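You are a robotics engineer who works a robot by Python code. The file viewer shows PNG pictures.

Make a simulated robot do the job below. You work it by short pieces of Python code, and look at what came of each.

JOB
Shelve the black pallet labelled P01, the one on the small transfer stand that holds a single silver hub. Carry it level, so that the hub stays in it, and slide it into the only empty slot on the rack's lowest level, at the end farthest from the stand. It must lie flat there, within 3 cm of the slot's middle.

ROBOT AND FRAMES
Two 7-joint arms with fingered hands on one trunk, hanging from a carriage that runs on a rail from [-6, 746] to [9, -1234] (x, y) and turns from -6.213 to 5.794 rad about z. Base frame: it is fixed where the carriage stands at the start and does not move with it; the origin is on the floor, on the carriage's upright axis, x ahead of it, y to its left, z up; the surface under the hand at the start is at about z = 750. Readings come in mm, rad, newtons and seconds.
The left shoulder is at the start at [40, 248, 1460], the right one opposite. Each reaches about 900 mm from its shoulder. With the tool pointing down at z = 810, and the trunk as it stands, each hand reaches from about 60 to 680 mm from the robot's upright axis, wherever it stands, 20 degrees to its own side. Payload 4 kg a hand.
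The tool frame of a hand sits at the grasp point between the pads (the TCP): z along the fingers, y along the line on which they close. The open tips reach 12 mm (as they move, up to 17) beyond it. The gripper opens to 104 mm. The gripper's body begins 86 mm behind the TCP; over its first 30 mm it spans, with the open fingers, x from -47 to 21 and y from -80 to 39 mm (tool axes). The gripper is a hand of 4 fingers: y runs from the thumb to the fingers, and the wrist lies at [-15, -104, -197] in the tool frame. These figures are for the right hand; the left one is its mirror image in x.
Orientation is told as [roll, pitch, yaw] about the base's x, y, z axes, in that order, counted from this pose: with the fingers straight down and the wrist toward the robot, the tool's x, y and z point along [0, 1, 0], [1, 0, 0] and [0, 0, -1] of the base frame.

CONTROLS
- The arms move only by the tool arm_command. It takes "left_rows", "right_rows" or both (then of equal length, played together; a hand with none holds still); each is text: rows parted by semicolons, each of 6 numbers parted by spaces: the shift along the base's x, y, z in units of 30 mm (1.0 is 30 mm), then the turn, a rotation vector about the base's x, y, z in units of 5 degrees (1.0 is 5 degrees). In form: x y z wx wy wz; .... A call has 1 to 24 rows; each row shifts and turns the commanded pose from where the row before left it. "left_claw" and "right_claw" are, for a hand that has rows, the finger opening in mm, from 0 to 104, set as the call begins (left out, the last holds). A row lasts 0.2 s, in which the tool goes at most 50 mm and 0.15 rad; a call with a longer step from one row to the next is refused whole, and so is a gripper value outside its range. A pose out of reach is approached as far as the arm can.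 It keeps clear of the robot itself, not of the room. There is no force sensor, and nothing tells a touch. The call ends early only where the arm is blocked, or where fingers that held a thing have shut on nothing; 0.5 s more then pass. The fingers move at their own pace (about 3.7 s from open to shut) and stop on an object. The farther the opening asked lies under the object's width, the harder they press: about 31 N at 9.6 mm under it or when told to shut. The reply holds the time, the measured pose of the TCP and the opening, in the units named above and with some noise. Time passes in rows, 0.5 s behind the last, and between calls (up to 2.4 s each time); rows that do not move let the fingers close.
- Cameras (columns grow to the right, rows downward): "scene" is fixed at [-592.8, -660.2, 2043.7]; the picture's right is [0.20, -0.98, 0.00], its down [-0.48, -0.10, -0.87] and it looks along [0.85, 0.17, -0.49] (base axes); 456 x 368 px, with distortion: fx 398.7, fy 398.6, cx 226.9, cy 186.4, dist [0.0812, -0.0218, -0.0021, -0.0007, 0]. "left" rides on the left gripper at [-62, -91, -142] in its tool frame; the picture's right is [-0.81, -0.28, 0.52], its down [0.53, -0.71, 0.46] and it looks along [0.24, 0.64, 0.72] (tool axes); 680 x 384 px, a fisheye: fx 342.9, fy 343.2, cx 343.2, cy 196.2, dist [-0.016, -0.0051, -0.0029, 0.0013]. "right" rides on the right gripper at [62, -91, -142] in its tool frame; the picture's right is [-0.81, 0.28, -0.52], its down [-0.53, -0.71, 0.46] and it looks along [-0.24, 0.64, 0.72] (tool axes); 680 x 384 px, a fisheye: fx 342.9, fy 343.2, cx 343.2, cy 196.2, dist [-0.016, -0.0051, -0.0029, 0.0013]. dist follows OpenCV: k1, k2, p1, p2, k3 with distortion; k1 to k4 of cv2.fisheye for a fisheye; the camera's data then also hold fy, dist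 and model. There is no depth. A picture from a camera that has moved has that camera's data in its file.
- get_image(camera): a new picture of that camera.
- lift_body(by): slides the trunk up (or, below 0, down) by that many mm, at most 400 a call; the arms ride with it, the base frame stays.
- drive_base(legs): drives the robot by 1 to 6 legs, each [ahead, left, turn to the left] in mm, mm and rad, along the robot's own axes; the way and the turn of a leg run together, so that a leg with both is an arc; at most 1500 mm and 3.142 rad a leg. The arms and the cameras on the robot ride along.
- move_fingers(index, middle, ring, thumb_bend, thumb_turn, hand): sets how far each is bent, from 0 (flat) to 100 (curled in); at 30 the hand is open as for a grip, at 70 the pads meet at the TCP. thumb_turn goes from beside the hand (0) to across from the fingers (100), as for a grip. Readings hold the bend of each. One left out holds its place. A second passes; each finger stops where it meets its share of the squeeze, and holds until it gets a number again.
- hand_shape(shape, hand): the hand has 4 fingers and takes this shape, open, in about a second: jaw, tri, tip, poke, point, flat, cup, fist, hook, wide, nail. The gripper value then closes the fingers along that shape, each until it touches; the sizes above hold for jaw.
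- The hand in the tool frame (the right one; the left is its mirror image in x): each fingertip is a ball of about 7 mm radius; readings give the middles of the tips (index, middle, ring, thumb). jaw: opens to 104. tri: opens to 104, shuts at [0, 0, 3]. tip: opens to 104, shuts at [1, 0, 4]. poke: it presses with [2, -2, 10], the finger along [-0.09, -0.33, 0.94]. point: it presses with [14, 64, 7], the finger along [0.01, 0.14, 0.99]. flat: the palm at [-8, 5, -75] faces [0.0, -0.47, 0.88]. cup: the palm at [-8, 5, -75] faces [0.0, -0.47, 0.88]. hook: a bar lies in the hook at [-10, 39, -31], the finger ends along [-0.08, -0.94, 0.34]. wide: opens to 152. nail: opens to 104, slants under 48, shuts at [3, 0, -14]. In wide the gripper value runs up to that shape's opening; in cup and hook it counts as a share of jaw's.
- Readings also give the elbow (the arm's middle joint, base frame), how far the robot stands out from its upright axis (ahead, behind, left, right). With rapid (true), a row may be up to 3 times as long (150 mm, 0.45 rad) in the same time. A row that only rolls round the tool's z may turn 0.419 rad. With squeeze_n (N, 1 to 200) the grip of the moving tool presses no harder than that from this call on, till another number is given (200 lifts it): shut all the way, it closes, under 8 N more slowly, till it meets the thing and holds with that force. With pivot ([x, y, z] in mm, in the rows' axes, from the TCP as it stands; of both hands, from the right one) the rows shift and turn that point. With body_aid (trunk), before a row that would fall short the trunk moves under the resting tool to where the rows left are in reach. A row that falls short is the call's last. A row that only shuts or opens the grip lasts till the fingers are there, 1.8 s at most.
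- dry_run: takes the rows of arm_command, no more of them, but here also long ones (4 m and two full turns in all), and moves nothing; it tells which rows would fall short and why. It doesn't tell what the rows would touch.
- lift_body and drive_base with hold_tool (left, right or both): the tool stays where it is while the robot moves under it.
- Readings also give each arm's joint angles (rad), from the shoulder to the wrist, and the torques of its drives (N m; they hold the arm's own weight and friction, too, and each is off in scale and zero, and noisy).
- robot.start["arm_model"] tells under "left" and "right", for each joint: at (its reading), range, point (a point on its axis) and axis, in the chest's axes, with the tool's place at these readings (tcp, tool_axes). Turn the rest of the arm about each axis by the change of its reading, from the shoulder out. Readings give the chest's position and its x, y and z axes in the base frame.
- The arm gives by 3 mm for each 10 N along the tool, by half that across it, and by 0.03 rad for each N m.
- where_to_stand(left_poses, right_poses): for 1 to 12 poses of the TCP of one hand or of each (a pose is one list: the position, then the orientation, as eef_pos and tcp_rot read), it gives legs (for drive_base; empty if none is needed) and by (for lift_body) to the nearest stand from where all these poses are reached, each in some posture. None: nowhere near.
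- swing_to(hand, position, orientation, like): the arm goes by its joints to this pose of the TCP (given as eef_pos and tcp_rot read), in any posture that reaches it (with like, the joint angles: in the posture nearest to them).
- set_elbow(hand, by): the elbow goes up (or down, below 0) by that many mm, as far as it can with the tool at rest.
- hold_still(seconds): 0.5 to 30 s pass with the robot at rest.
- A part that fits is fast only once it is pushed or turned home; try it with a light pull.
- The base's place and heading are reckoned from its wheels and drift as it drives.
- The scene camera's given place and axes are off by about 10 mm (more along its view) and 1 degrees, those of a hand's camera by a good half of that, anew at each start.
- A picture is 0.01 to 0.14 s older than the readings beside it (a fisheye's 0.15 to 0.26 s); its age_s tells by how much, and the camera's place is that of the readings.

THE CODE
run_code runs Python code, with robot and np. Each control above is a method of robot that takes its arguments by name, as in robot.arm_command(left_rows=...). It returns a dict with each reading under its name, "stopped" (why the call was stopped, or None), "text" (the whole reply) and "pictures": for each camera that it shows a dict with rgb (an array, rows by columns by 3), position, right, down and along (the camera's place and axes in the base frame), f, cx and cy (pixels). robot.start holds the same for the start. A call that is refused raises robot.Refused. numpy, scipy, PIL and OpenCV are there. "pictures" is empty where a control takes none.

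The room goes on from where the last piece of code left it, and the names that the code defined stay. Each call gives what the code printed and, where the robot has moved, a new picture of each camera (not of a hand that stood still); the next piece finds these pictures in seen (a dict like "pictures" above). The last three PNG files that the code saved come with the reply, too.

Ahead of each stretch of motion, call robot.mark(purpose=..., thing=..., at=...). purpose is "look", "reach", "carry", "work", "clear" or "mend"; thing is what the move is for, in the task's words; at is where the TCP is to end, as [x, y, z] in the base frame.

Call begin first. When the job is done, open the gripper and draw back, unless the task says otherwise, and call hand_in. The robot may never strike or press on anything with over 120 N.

Request:
begin()

```text
The code runs in /workdir/runs/start0.
t: 0.0
left_eef_pos: [604.5, 455.4, 1287.5]
left_tcp_rot: [0.001, 0.0, 0.0]
left_opening: 103.8
left_shape: jaw
left_bend: [30.0, 30.0, 30.0, 30.0, 97.0]
left_fingertips: [[-5.9, 57.4, 2.2], [10.3, 58.9, 3.9], [27.4, 60.6, -0.3], [0.4, -60.3, 1.7]]
left_joint angles: [0.644, 0.775, -0.056, 1.62, 0.773, -1.566, 0.075]
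left_joint torques: [13.8, 10.4, 5.14, 6.0, 0.17, 0.52, 0.03]
left_elbow: [204.0, 472.5, 1295.2]
right_eef_pos: [596.4, -214.5, 1383.6]
right_tcp_rot: [0.0, 0.0, 0.0]
right_opening: 103.7
right_shape: jaw
right_bend: [30.0, 30.0, 30.0, 30.0, 97.0]
right_fingertips: [[6.5, 58.0, 2.8], [-10.5, 58.7, 4.8], [-28.5, 58.9, 0.3], [0.4, -59.0, 1.3]]
right_joint angles: [1.41, 0.833, -1.044, 1.805, -2.093, 1.573, -2.314]
right_joint torques: [15.26, 0.06, 10.36, 0.05, -0.73, -0.56, 0.73]
right_elbow: [274.8, -469.8, 1435.9]
trunk travel left (down, up): [-582.0, 181.0]
robot x, y, heading: [-2.3, 3.2, 0.002]
stands out: [681.0, 94.0, 549.0, 551.0]
chest position: [0.6, 0.6, 1460.8]
chest axes: [[1.0, 0.0, 0.0], [0.0, 1.0, 0.0], [0.0, 0.0, 1.0]]
at 0 s; pictures: scene, right, left
```

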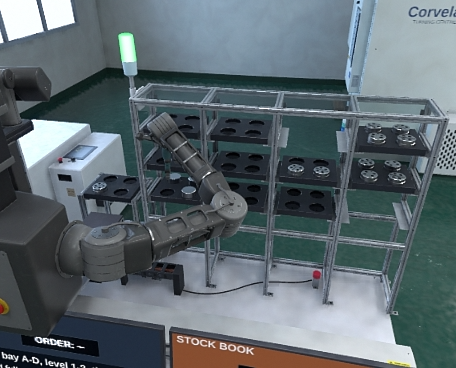

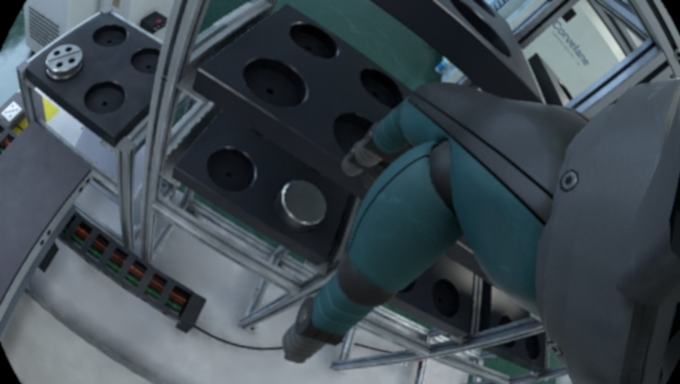

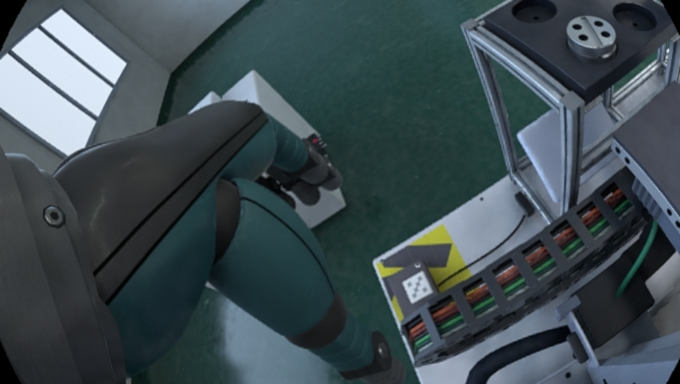

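```python
from PIL import Image
import cv2
s=robot.start
print(s.keys())
for k,v in s['pictures'].items():
    print(k,{a:(b if a!='rgb' else b.shape) for a,b in v.items()})
print(s['arm_model'])
def up(p,name,box=None,k=3):
    im=Image.fromarray(p['rgb'])
    if box: im=im.crop(box)
    im=im.resize((int(im.width*k),int(im.height*k)),Image.LANCZOS); im.save(name)
up(s['pictures']['scene'],'s.png',k=3)
up(s['pictures']['right'],'r.png',k=2)
up(s['pictures']['left'],'l.png',k=2)
```

```text
dict_keys(['stopped', 'text', 't', 'left_eef_pos', 'left_tcp_rot', 'left_opening', 'left_shape', 'left_bend', 'left_fingertips', 'left_joint angles', 'left_joint torques', 'left_elbow', 'right_eef_pos', 'right_tcp_rot', 'right_opening', 'right_shape', 'right_bend', 'right_fingertips', 'right_joint angles', 'right_joint torques', 'right_elbow', 'trunk travel left (down, up)', 'robot x, y, heading', 'stands out', 'chest position', 'chest axes', 'pictures', 'arm_model'])
scene {'position': array([-592.8, -660.2, 2043.7]), 'right': array([ 0.1992, -0.98  ,  0.    ]), 'down': array([-0.4838, -0.0983, -0.8697]), 'along': array([ 0.8522,  0.1732, -0.4937]), 'f': 398.7, 'cx': 226.9, 'cy': 186.4, 'fy': 398.6, 'dist': array([ 0.0812, -0.0218, -0.0021, -0.0007,  0.    ]), 'model': 'radial', 'age_s': 0.016, 'rgb': (368, 456, 3)}
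right {'position': array([ 505.7, -152.8, 1525.4]), 'right': array([ 0.2768, -0.8099,  0.5172]), 'down': array([-0.7128, -0.534 , -0.4547]), 'along': array([ 0.6444, -0.2428, -0.7252]), 'f': 342.9, 'cx': 343.2, 'cy': 196.2, 'fy': 343.2, 'dist': array([-0.016 , -0.0051, -0.0029,  0.0013]), 'model': 'fisheye', 'age_s': 0.241, 'rgb': (384, 680, 3)}
left {'position': array([ 515.2,  391.6, 1428.6]), 'right': array([-0.2762, -0.8102, -0.517 ]), 'down': array([-0.7133,  0.5333, -0.4547]), 'along': array([ 0.6441,  0.2432, -0.7252]), 'f': 342.9, 'cx': 343.2, 'cy': 196.2, 'fy': 343.2, 'dist': array([-0.016 , -0.0051, -0.0029,  0.0013]), 'model': 'fisheye', 'age_s': 0.22, 'rgb': (384, 680, 3)}
{'left': {'at': [0.64472, 0.77493, -0.05655, 1.61932, 0.77336, -1.56469, 0.07435], 'range': [[-1.15192, 2.96706], [-0.40143, 2.56563], [-2.56563, 2.56563], [0.03491, 2.51327], [-2.86234, 2.86234], [-2.00713, 2.00713], [-3.00197, 3.00197]], 'point': [[40.0, 176.5, 0.0], [40.0, 248.3, 0.0], [81.8, 316.4, -55.6], [204.6, 474.0, -167.8], [309.0, 487.1, -117.5], [500.2, 469.4, 24.8], [533.3, 469.4, -19.2]], 'axis': [[0.0, -1.0, 0.0], [0.7993, 0.0, 0.6009], [-0.4294, -0.6996, 0.5711], [0.3745, -0.7134, -0.5923], [-0.8, 0.0742, -0.5953], [-0.0594, -0.9972, -0.0446], [-0.6018, 0.0001, 0.7986]], 'slides': [False, False, False, False, False, False, False], 'tcp': [604.7, 454.3, -172.5], 'tool_axes': [[0.0, 1.0, -0.0001], [1.0, 0.0, 0.0], [0.0, -0.0001, -1.0]]}, 'right': {'at': [1.41058, 0.83322, -1.04423, 1.80415, -2.09195, 1.57219, -2.31378], 'range': [[-1.15192, 2.96706], [-0.40143, 2.56563], [-2.56563, 2.56563], [0.03491, 2.51327], [-2.86234, 2.86234], [-2.00713, 2.00713], [-3.00197, 3.00197]], 'point': [[40.0, -176.5, 0.0], [40.0, -248.3, 0.0], [104.6, -320.3, -10.4], [277.3, -470.5, -22.7], [362.9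, -405.7, 22.8], [491.7, -229.6, 120.4], [524.8, -229.5, 76.5]], 'axis': [[0.0, -1.0, 0.0], [-0.1595, 0.0, -0.9872], [0.6639, -0.7401, -0.1073], [-0.2293, -0.338, 0.9128], [0.539, 0.7368, 0.4082], [-0.5888, 0.6761, -0.443], [0.6017, 0.0006, -0.7987]], 'slides': [False, False, False, False, False, False, False], 'tcp': [596.1, -214.4, -76.9], 'tool_axes': [[-0.0007, 1.0, 0.0002], [1.0, 0.0007, -0.0002], [-0.0002, 0.0002, -1.0]]}}
at 0 s; pictures: s.png, r.png, l.png
```

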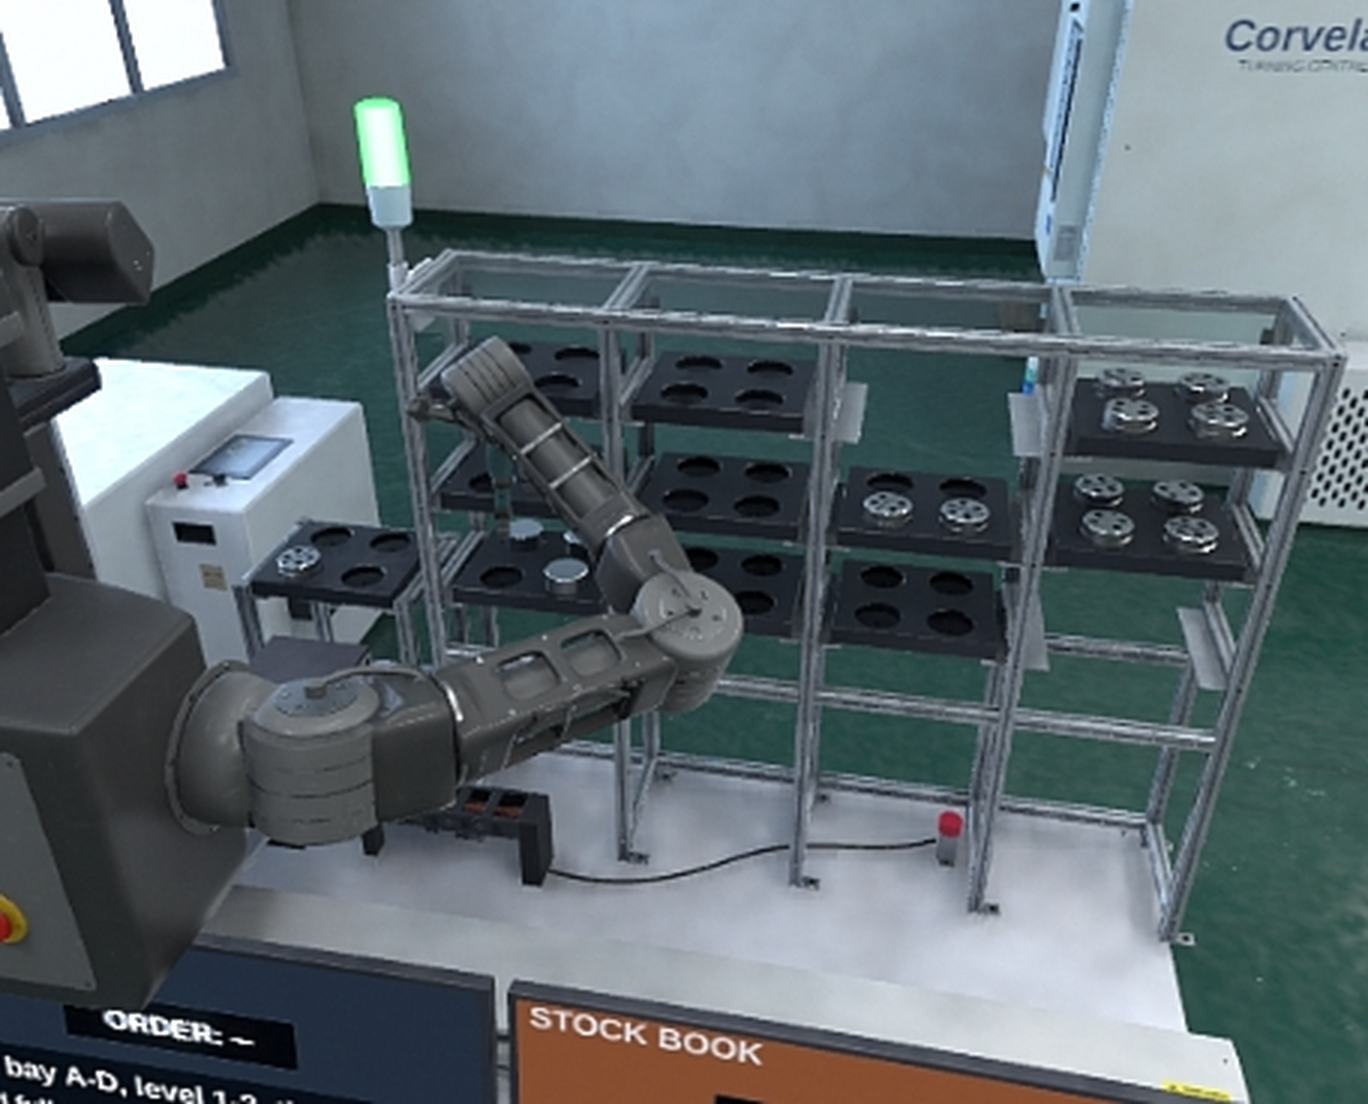

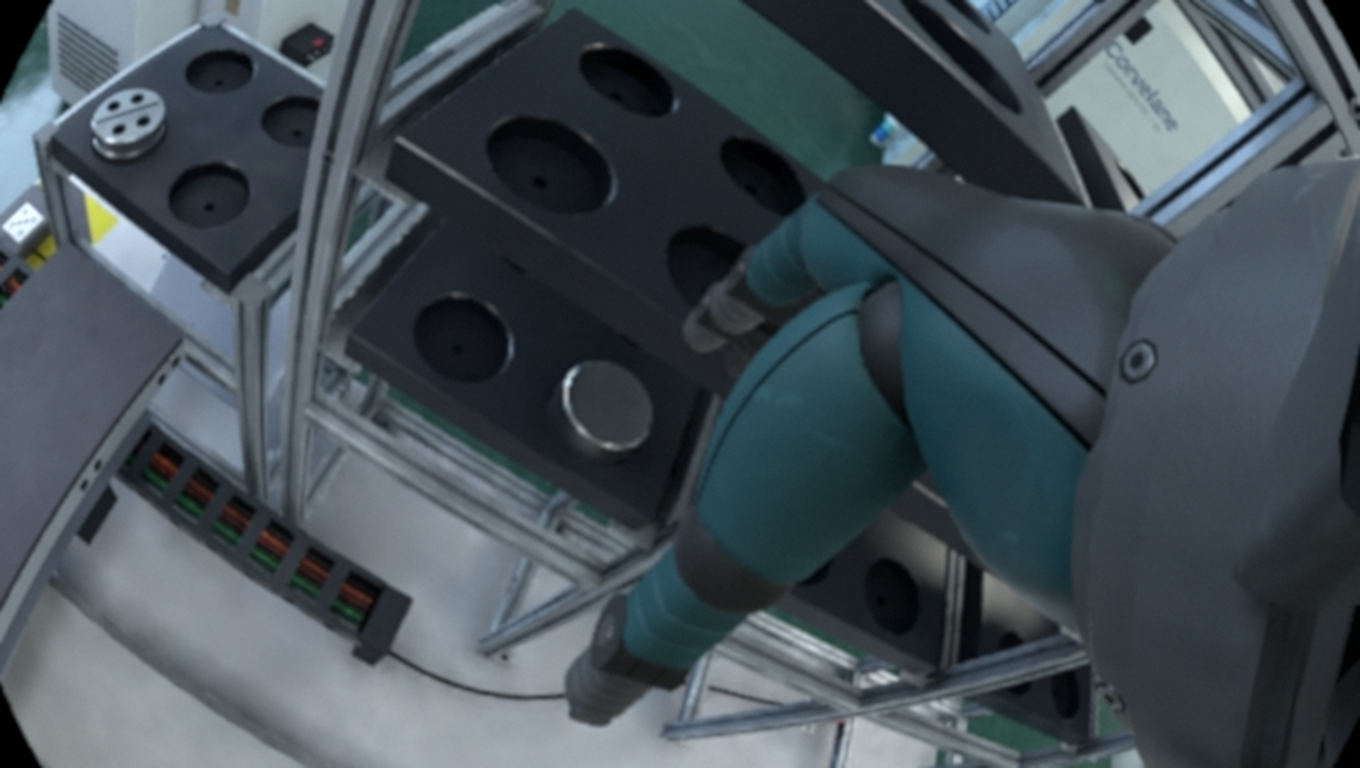

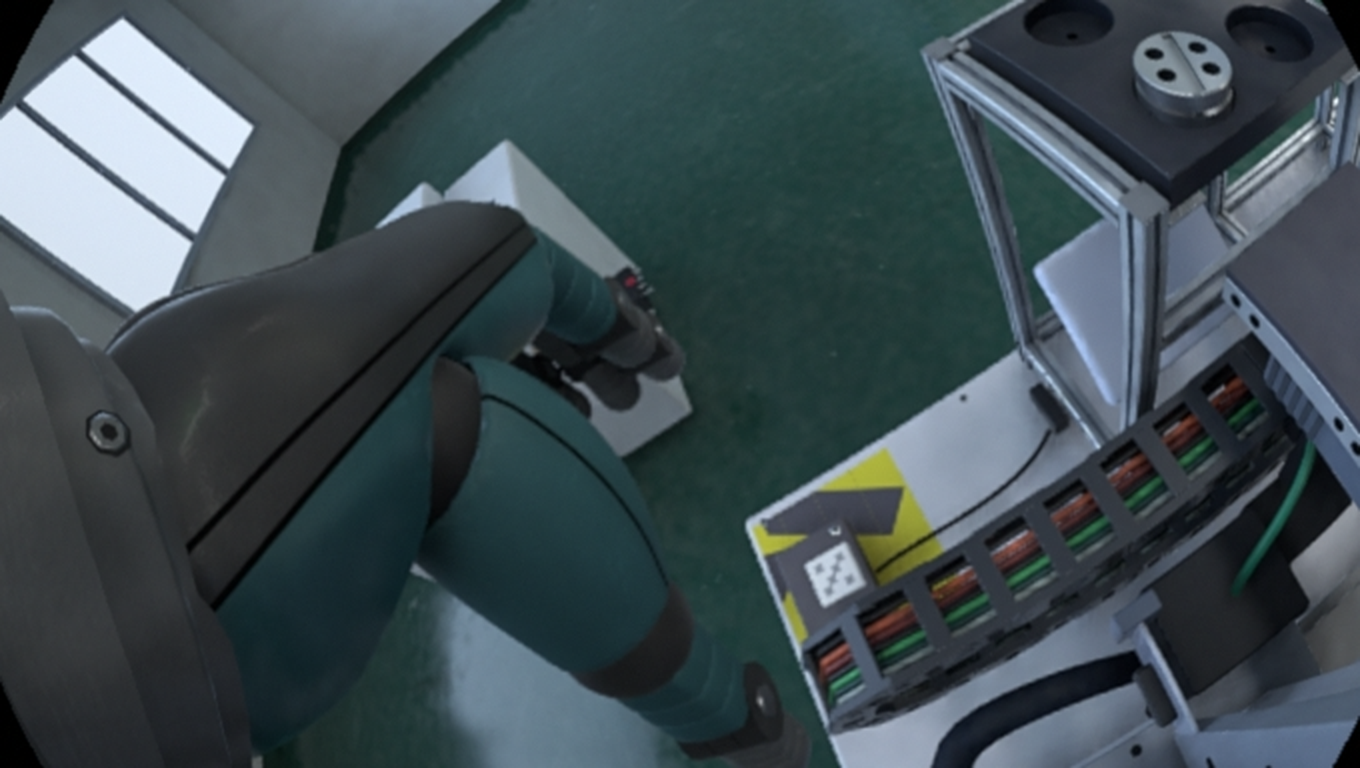

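```python
def grab(cam,n=6):
    ps=[]
    for i in range(n):
        r=robot.get_image(camera=cam)
        ps.append(r['pictures'][cam])
    p=dict(ps[-1]); p['rgb']=np.clip(np.mean([q['rgb'].astype(float) for q in ps],0),0,255).astype(np.uint8)
    for k in ['position','right','down','along']:
        p[k]=np.mean([np.array(q[k]) for q in ps],0)
    return p
def KD(p):
    return np.array([[p['f'],0,p['cx']],[0,p['fy'],p['cy']],[0,0,1.]]),np.array(p['dist'],float)
def Rm(p): return np.array([p['right'],p['down'],p['along']],float)
def ray(p,u,v):
    K,D=KD(p); pt=np.array([[[u,v]]],float)
    if p['model']=='fisheye':
        x=(u-p['cx'])/p['f']; y=(v-p['cy'])/p['fy']; td=np.hypot(x,y); th=td
        for i in range(20):
            th=td/(1+D[0]*th**2+D[1]*th**4+D[2]*th**6+D[3]*th**8)
        d=np.array([np.sin(th)*x/td,np.sin(th)*y/td,np.cos(th)])
    else:
        x,y=cv2.undistortPoints(pt,K,D)[0,0]; d=np.array([x,y,1.])
    d=Rm(p).T@d
    return np.array(p['position'],float),d/np.linalg.norm(d)
def proj(p,X):
    X=np.atleast_2d(np.array(X,float)); c=(X-p['position'])@Rm(p).T
    K,D=KD(p)
    if p['model']=='fisheye':
        r=np.hypot(c[:,0],c[:,1]); th=np.arctan2(r,c[:,2]); td=th*(1+D[0]*th**2+D[1]*th**4+D[2]*th**6+D[3]*th**8)
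        return np.c_[p['f']*td*c[:,0]/r+p['cx'],p['fy']*td*c[:,1]/r+p['cy']]
    return cv2.projectPoints(c,np.zeros(3),np.zeros(3),K,D)[0][:,0]
def tri(*obs):
    A=np.zeros((3,3));b=np.zeros(3);rs=[]
    for p,u,v in obs:
        o,d=ray(p,u,v); M=np.eye(3)-np.outer(d,d); A+=M;b+=M@o; rs.append((o,M))
    X=np.linalg.solve(A,b)
    return X.round(1),[round(float(np.linalg.norm(M@(X-o))),1) for o,M in rs]
def onp(p,u,v,ax,val):
    o,d=ray(p,u,v); return (o+d*(val-o[ax])/d[ax]).round(1)
from PIL import ImageDraw
def zoom(p,name,box,k=6,gam=1.0,pts=None,lines=None,grid=10):
    a=(255*(p['rgb']/255.)**gam).astype(np.uint8)
    im=Image.fromarray(a).crop(box); im=im.resize((int(im.width*k),int(im.height*k)),Image.BICUBIC)
    d=ImageDraw.Draw(im)
    T=lambda u,v:((u-box[0]+.5)*k,(v-box[1]+.5)*k)
    if grid:
        for u in range((box[0]//grid+1)*grid,box[2],grid):
            x=T(u,0)[0]; d.line([x,0,x,8],fill='yellow'); d.text((x-8,9),str(u),fill='yellow')
            for v in range((box[1]//grid+1)*grid,box[3],grid):
                y=T(0,v)[1]; d.point([x,y],fill='yellow');d.point([x+1,y],fill='yellow');d.point([x,y+1],fill='yellow')
        for v in range((box[1]//grid+1)*grid,box[3],grid):
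            y=T(0,v)[1]; d.line([0,y,8,y],fill='yellow'); d.text((10,y-5),str(v),fill='yellow')
    if pts is not None:
        for u,v in proj(p,pts):
            x,y=T(u,v); d.ellipse([x-3,y-3,x+3,y+3],outline='red')
    if lines is not None:
        for A,B in lines:
            q=proj(p,np.linspace(A,B,20)); d.line([T(*t) for t in q],fill='red')
    im.save(name)
S0=grab('scene');R0=grab('right');L0=grab('left')
zoom(S0,'s.png',(60,160,170,250),k=11,gam=.7)
zoom(R0,'r.png',(0,0,200,170),k=6,gam=.7)
zoom(L0,'l.png',(450,0,680,170),k=6,gam=.7)
```

```text
at 0 s; pictures: s.png, r.png, l.png
```

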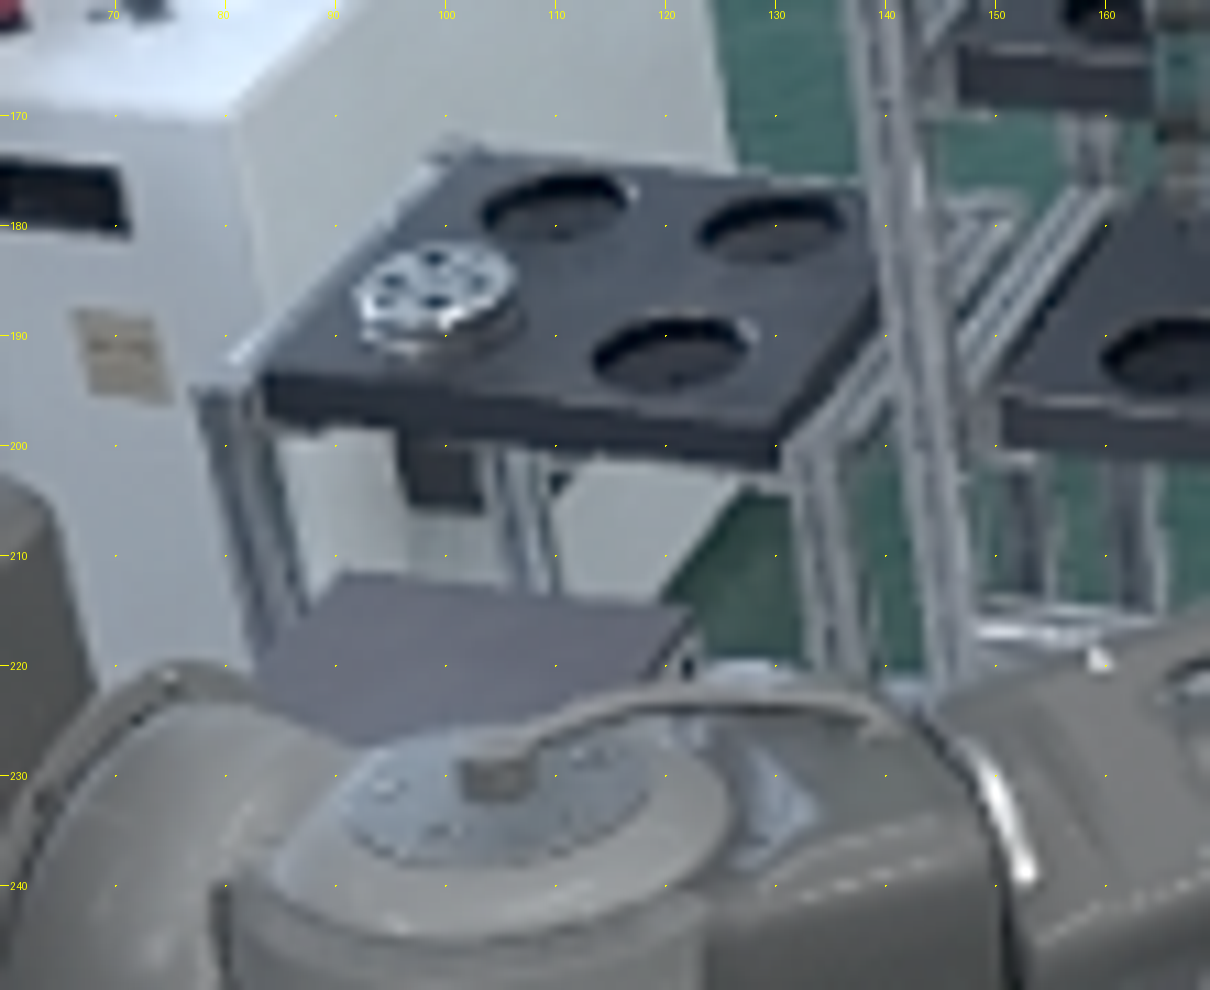

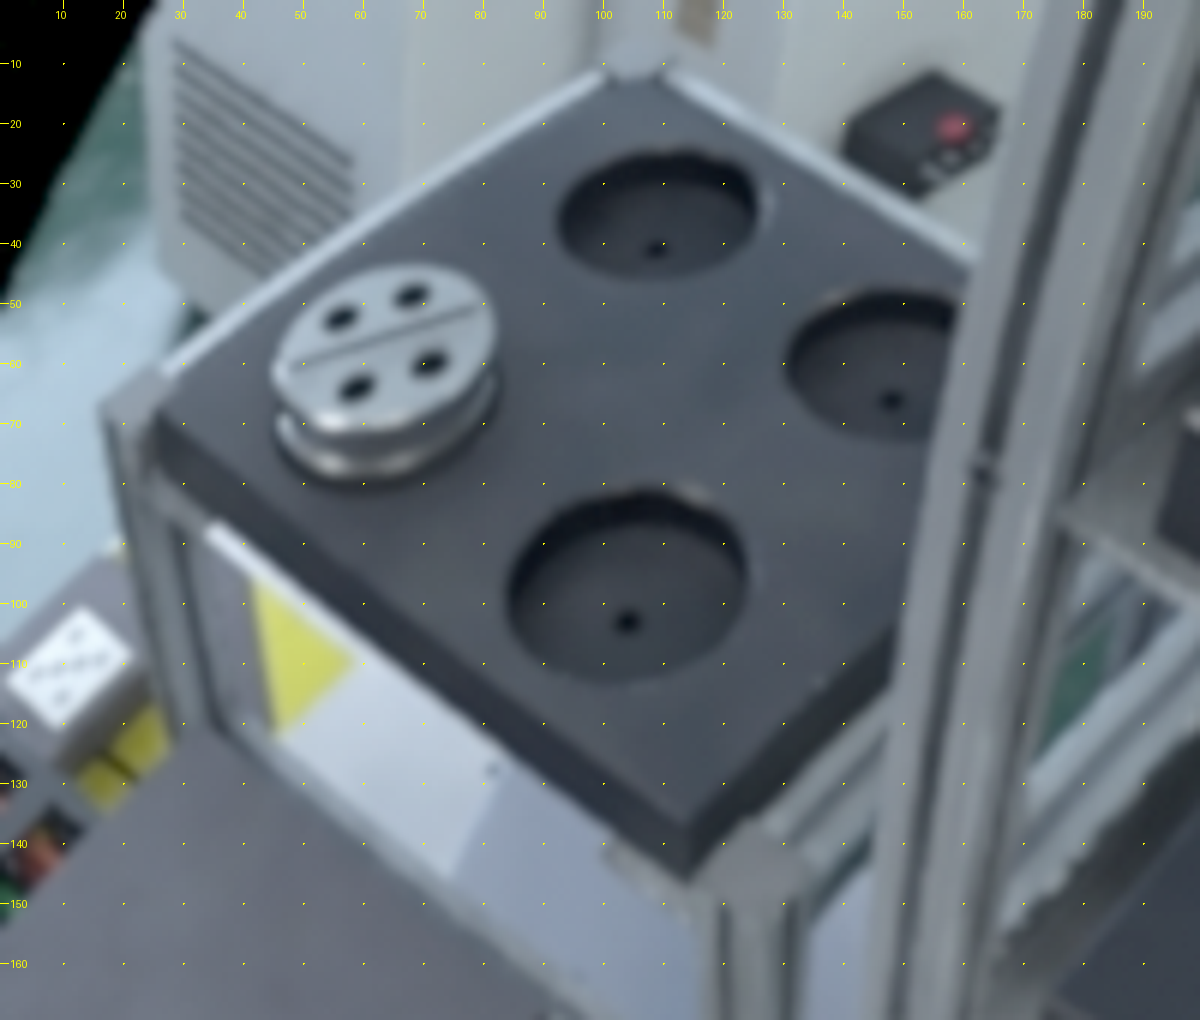

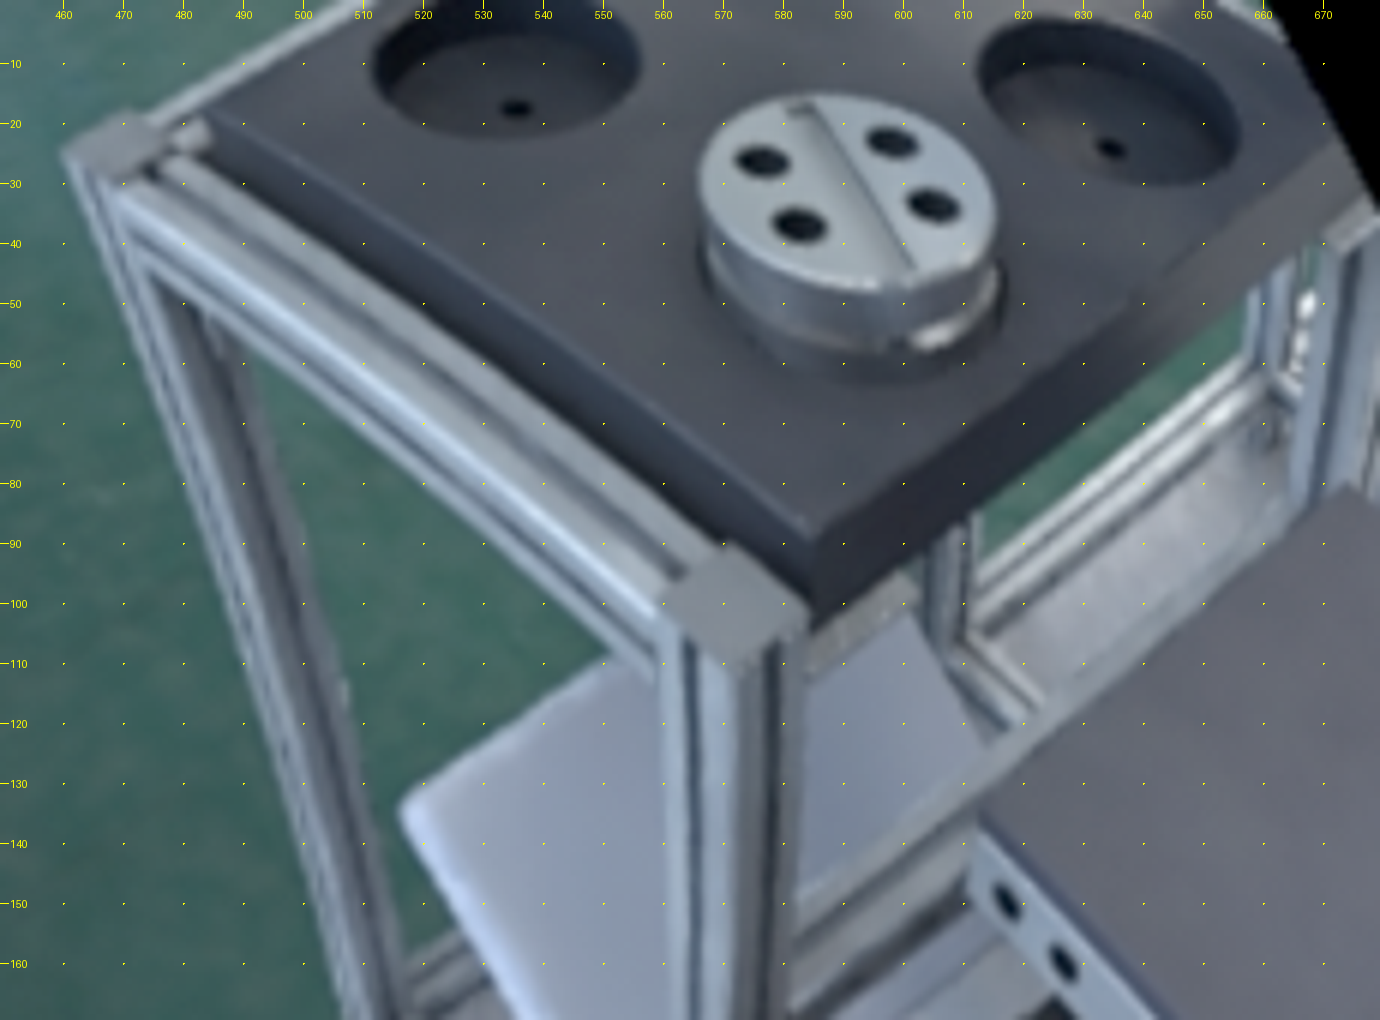

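```python
print('FL top',tri((L0,585,88),(R0,25.5,68)),tri((L0,585,88),(R0,25.5,68),(S0,83,193)))
print('FR top',tri((R0,114,138),(S0,129.5,198.3)))
print('BL top',tri((L0,484,18),(R0,104.5,12)))
print('hole BL',tri((L0,535.5,17.5),(R0,108.7,41)))
print('hole FR',tri((L0,634.7,24.3),(R0,104,103)))
print('hub',tri((L0,590.5,30),(R0,63.5,56.5)),tri((L0,590.5,30),(R0,63.5,56.5),(S0,99,185)))
print('plate corner L',tri((L0,612,135),(R0,36,121)), tri((L0,612,135),(R0,36,121),(S0,90.5,211.5)))
print('plate corner R',tri((L0,674,80),(R0,92,168)), tri((L0,674,80),(R0,92,168),(S0,122.5,214.8)))
zoom(S0,'s.png',(320,170,440,330),k=7,gam=.8)
zoom(S0,'s2.png',(260,80,456,240),k=7,gam=.8)
zoom(R0,'r.png',(130,0,400,300),k=4,gam=.6)
```

```text
FL top (array([ 687.8,  215.6, 1178.8]), [3.1, 3.1]) (array([ 689.9,  213.1, 1186.3]), [10.1, 2.9, 12.2])
FR top (array([6.7720e+02, 1.0000e+00, 1.2081e+03]), [3.8, 3.8])
BL top (array([ 857.4,  218.7, 1180.1]), [2.0, 2.0])
hole BL (array([ 820.7,  163.2, 1168.4]), [2.2, 2.2])
hole FR (array([ 725.2,   72.7, 1168.9]), [4.1, 4.1])
hub (array([ 725.8,  162. , 1200.3]), [3.2, 3.2]) (array([ 728.5,  159.1, 1207.6]), [10.8, 3.2, 13.7])
plate corner L (array([ 671. ,  185. , 1099.6]), [5.2, 5.2]) (array([ 672.4,  183.4, 1109.9]), [12.0, 3.9, 11.9])
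plate corner R (array([ 668.5,   47.5, 1106.8]), [5.3, 5.3]) (array([ 671.3,   44.3, 1113.7]), [12.0, 0.9, 12.1])
at 0 s; pictures: s.png, s2.png, r.png
```

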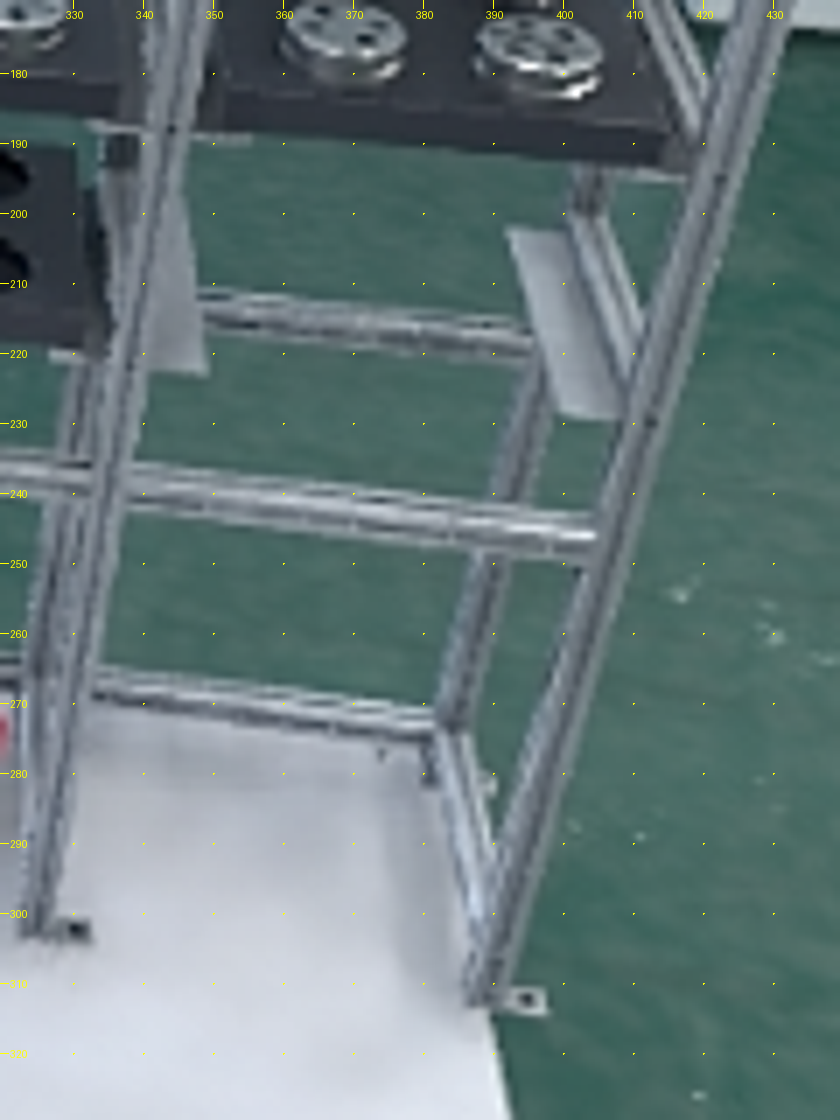

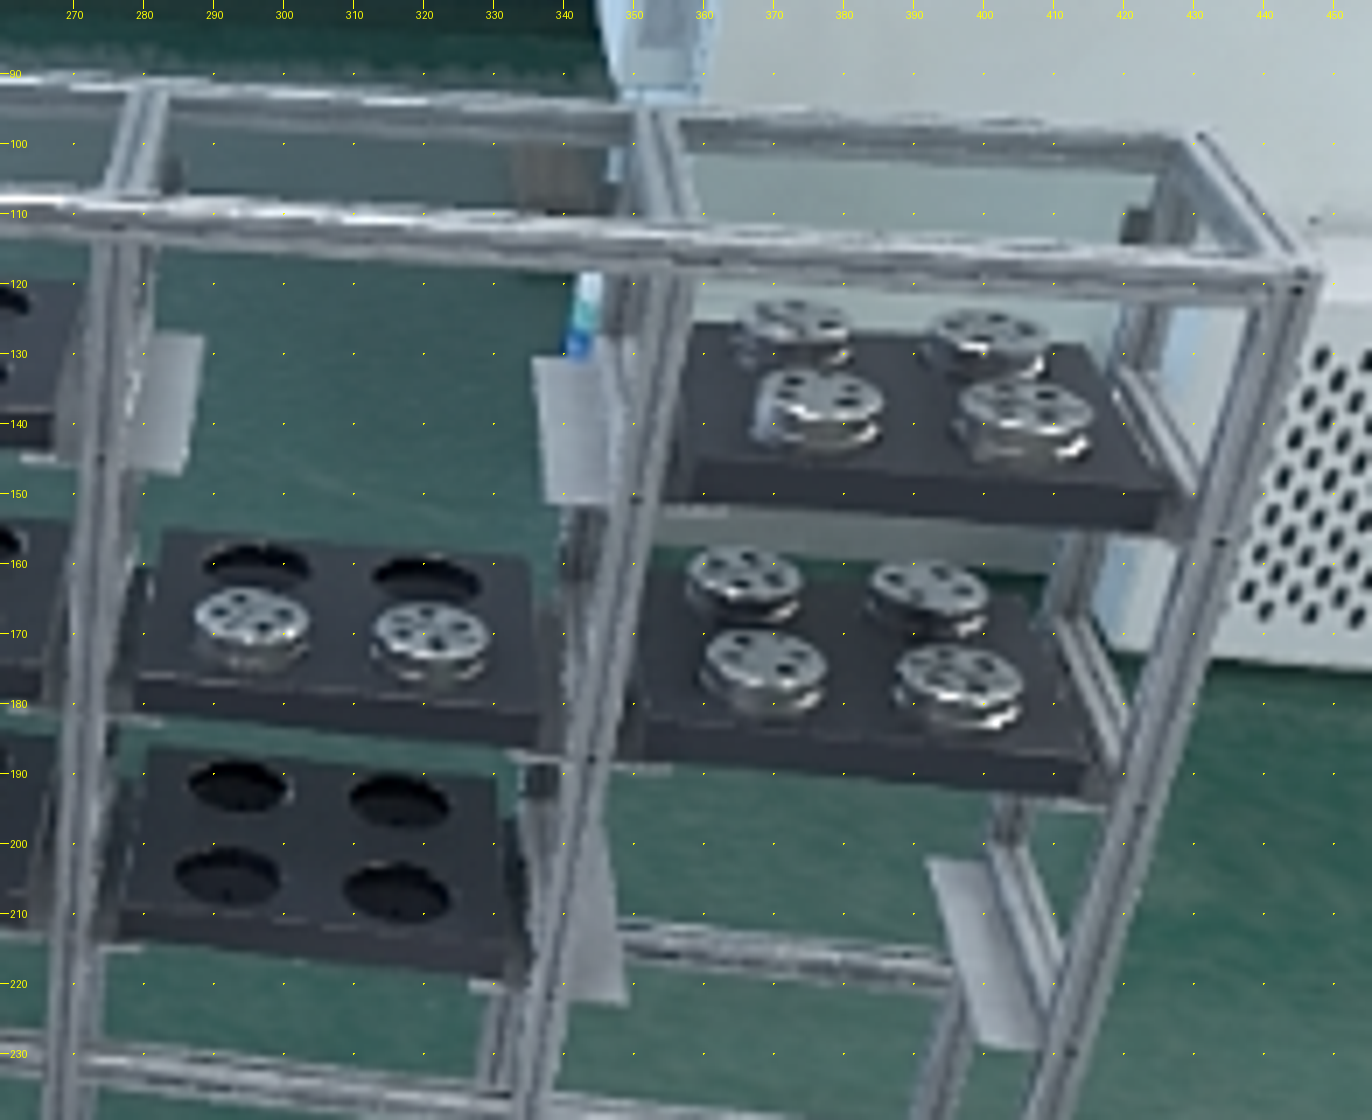

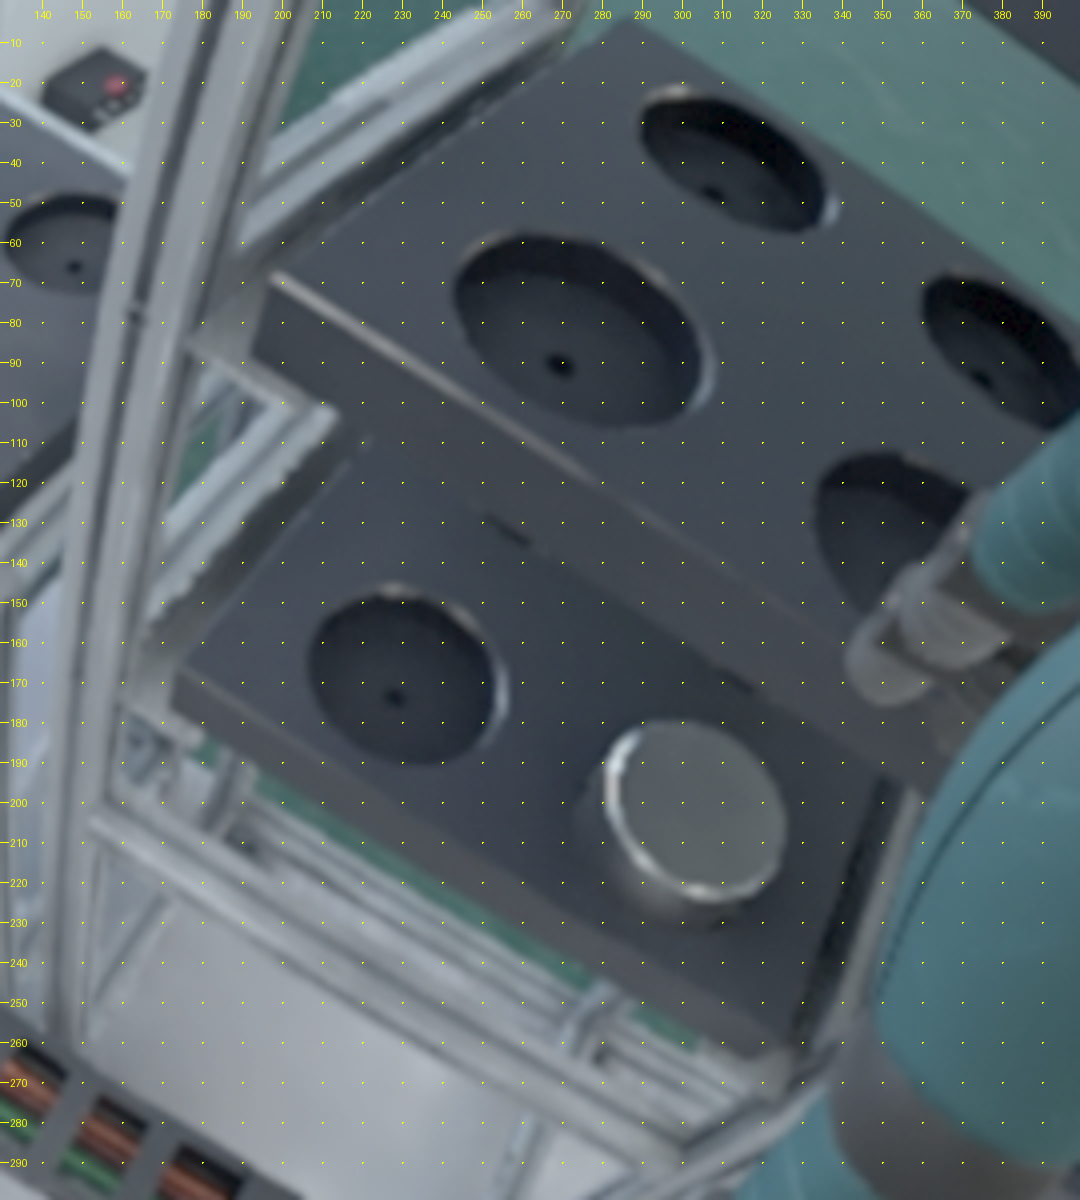

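```python
zoom(L0,'l.png',(360,60,680,384),k=4,gam=.7,grid=20)
zoom(R0,'r.png',(0,100,340,384),k=4,gam=.7,grid=20)
zoom(S0,'s.png',(0,40,240,368),k=4,gam=.7,grid=20)
```

```text
at 0 s; pictures: l.png, r.png, s.png
```

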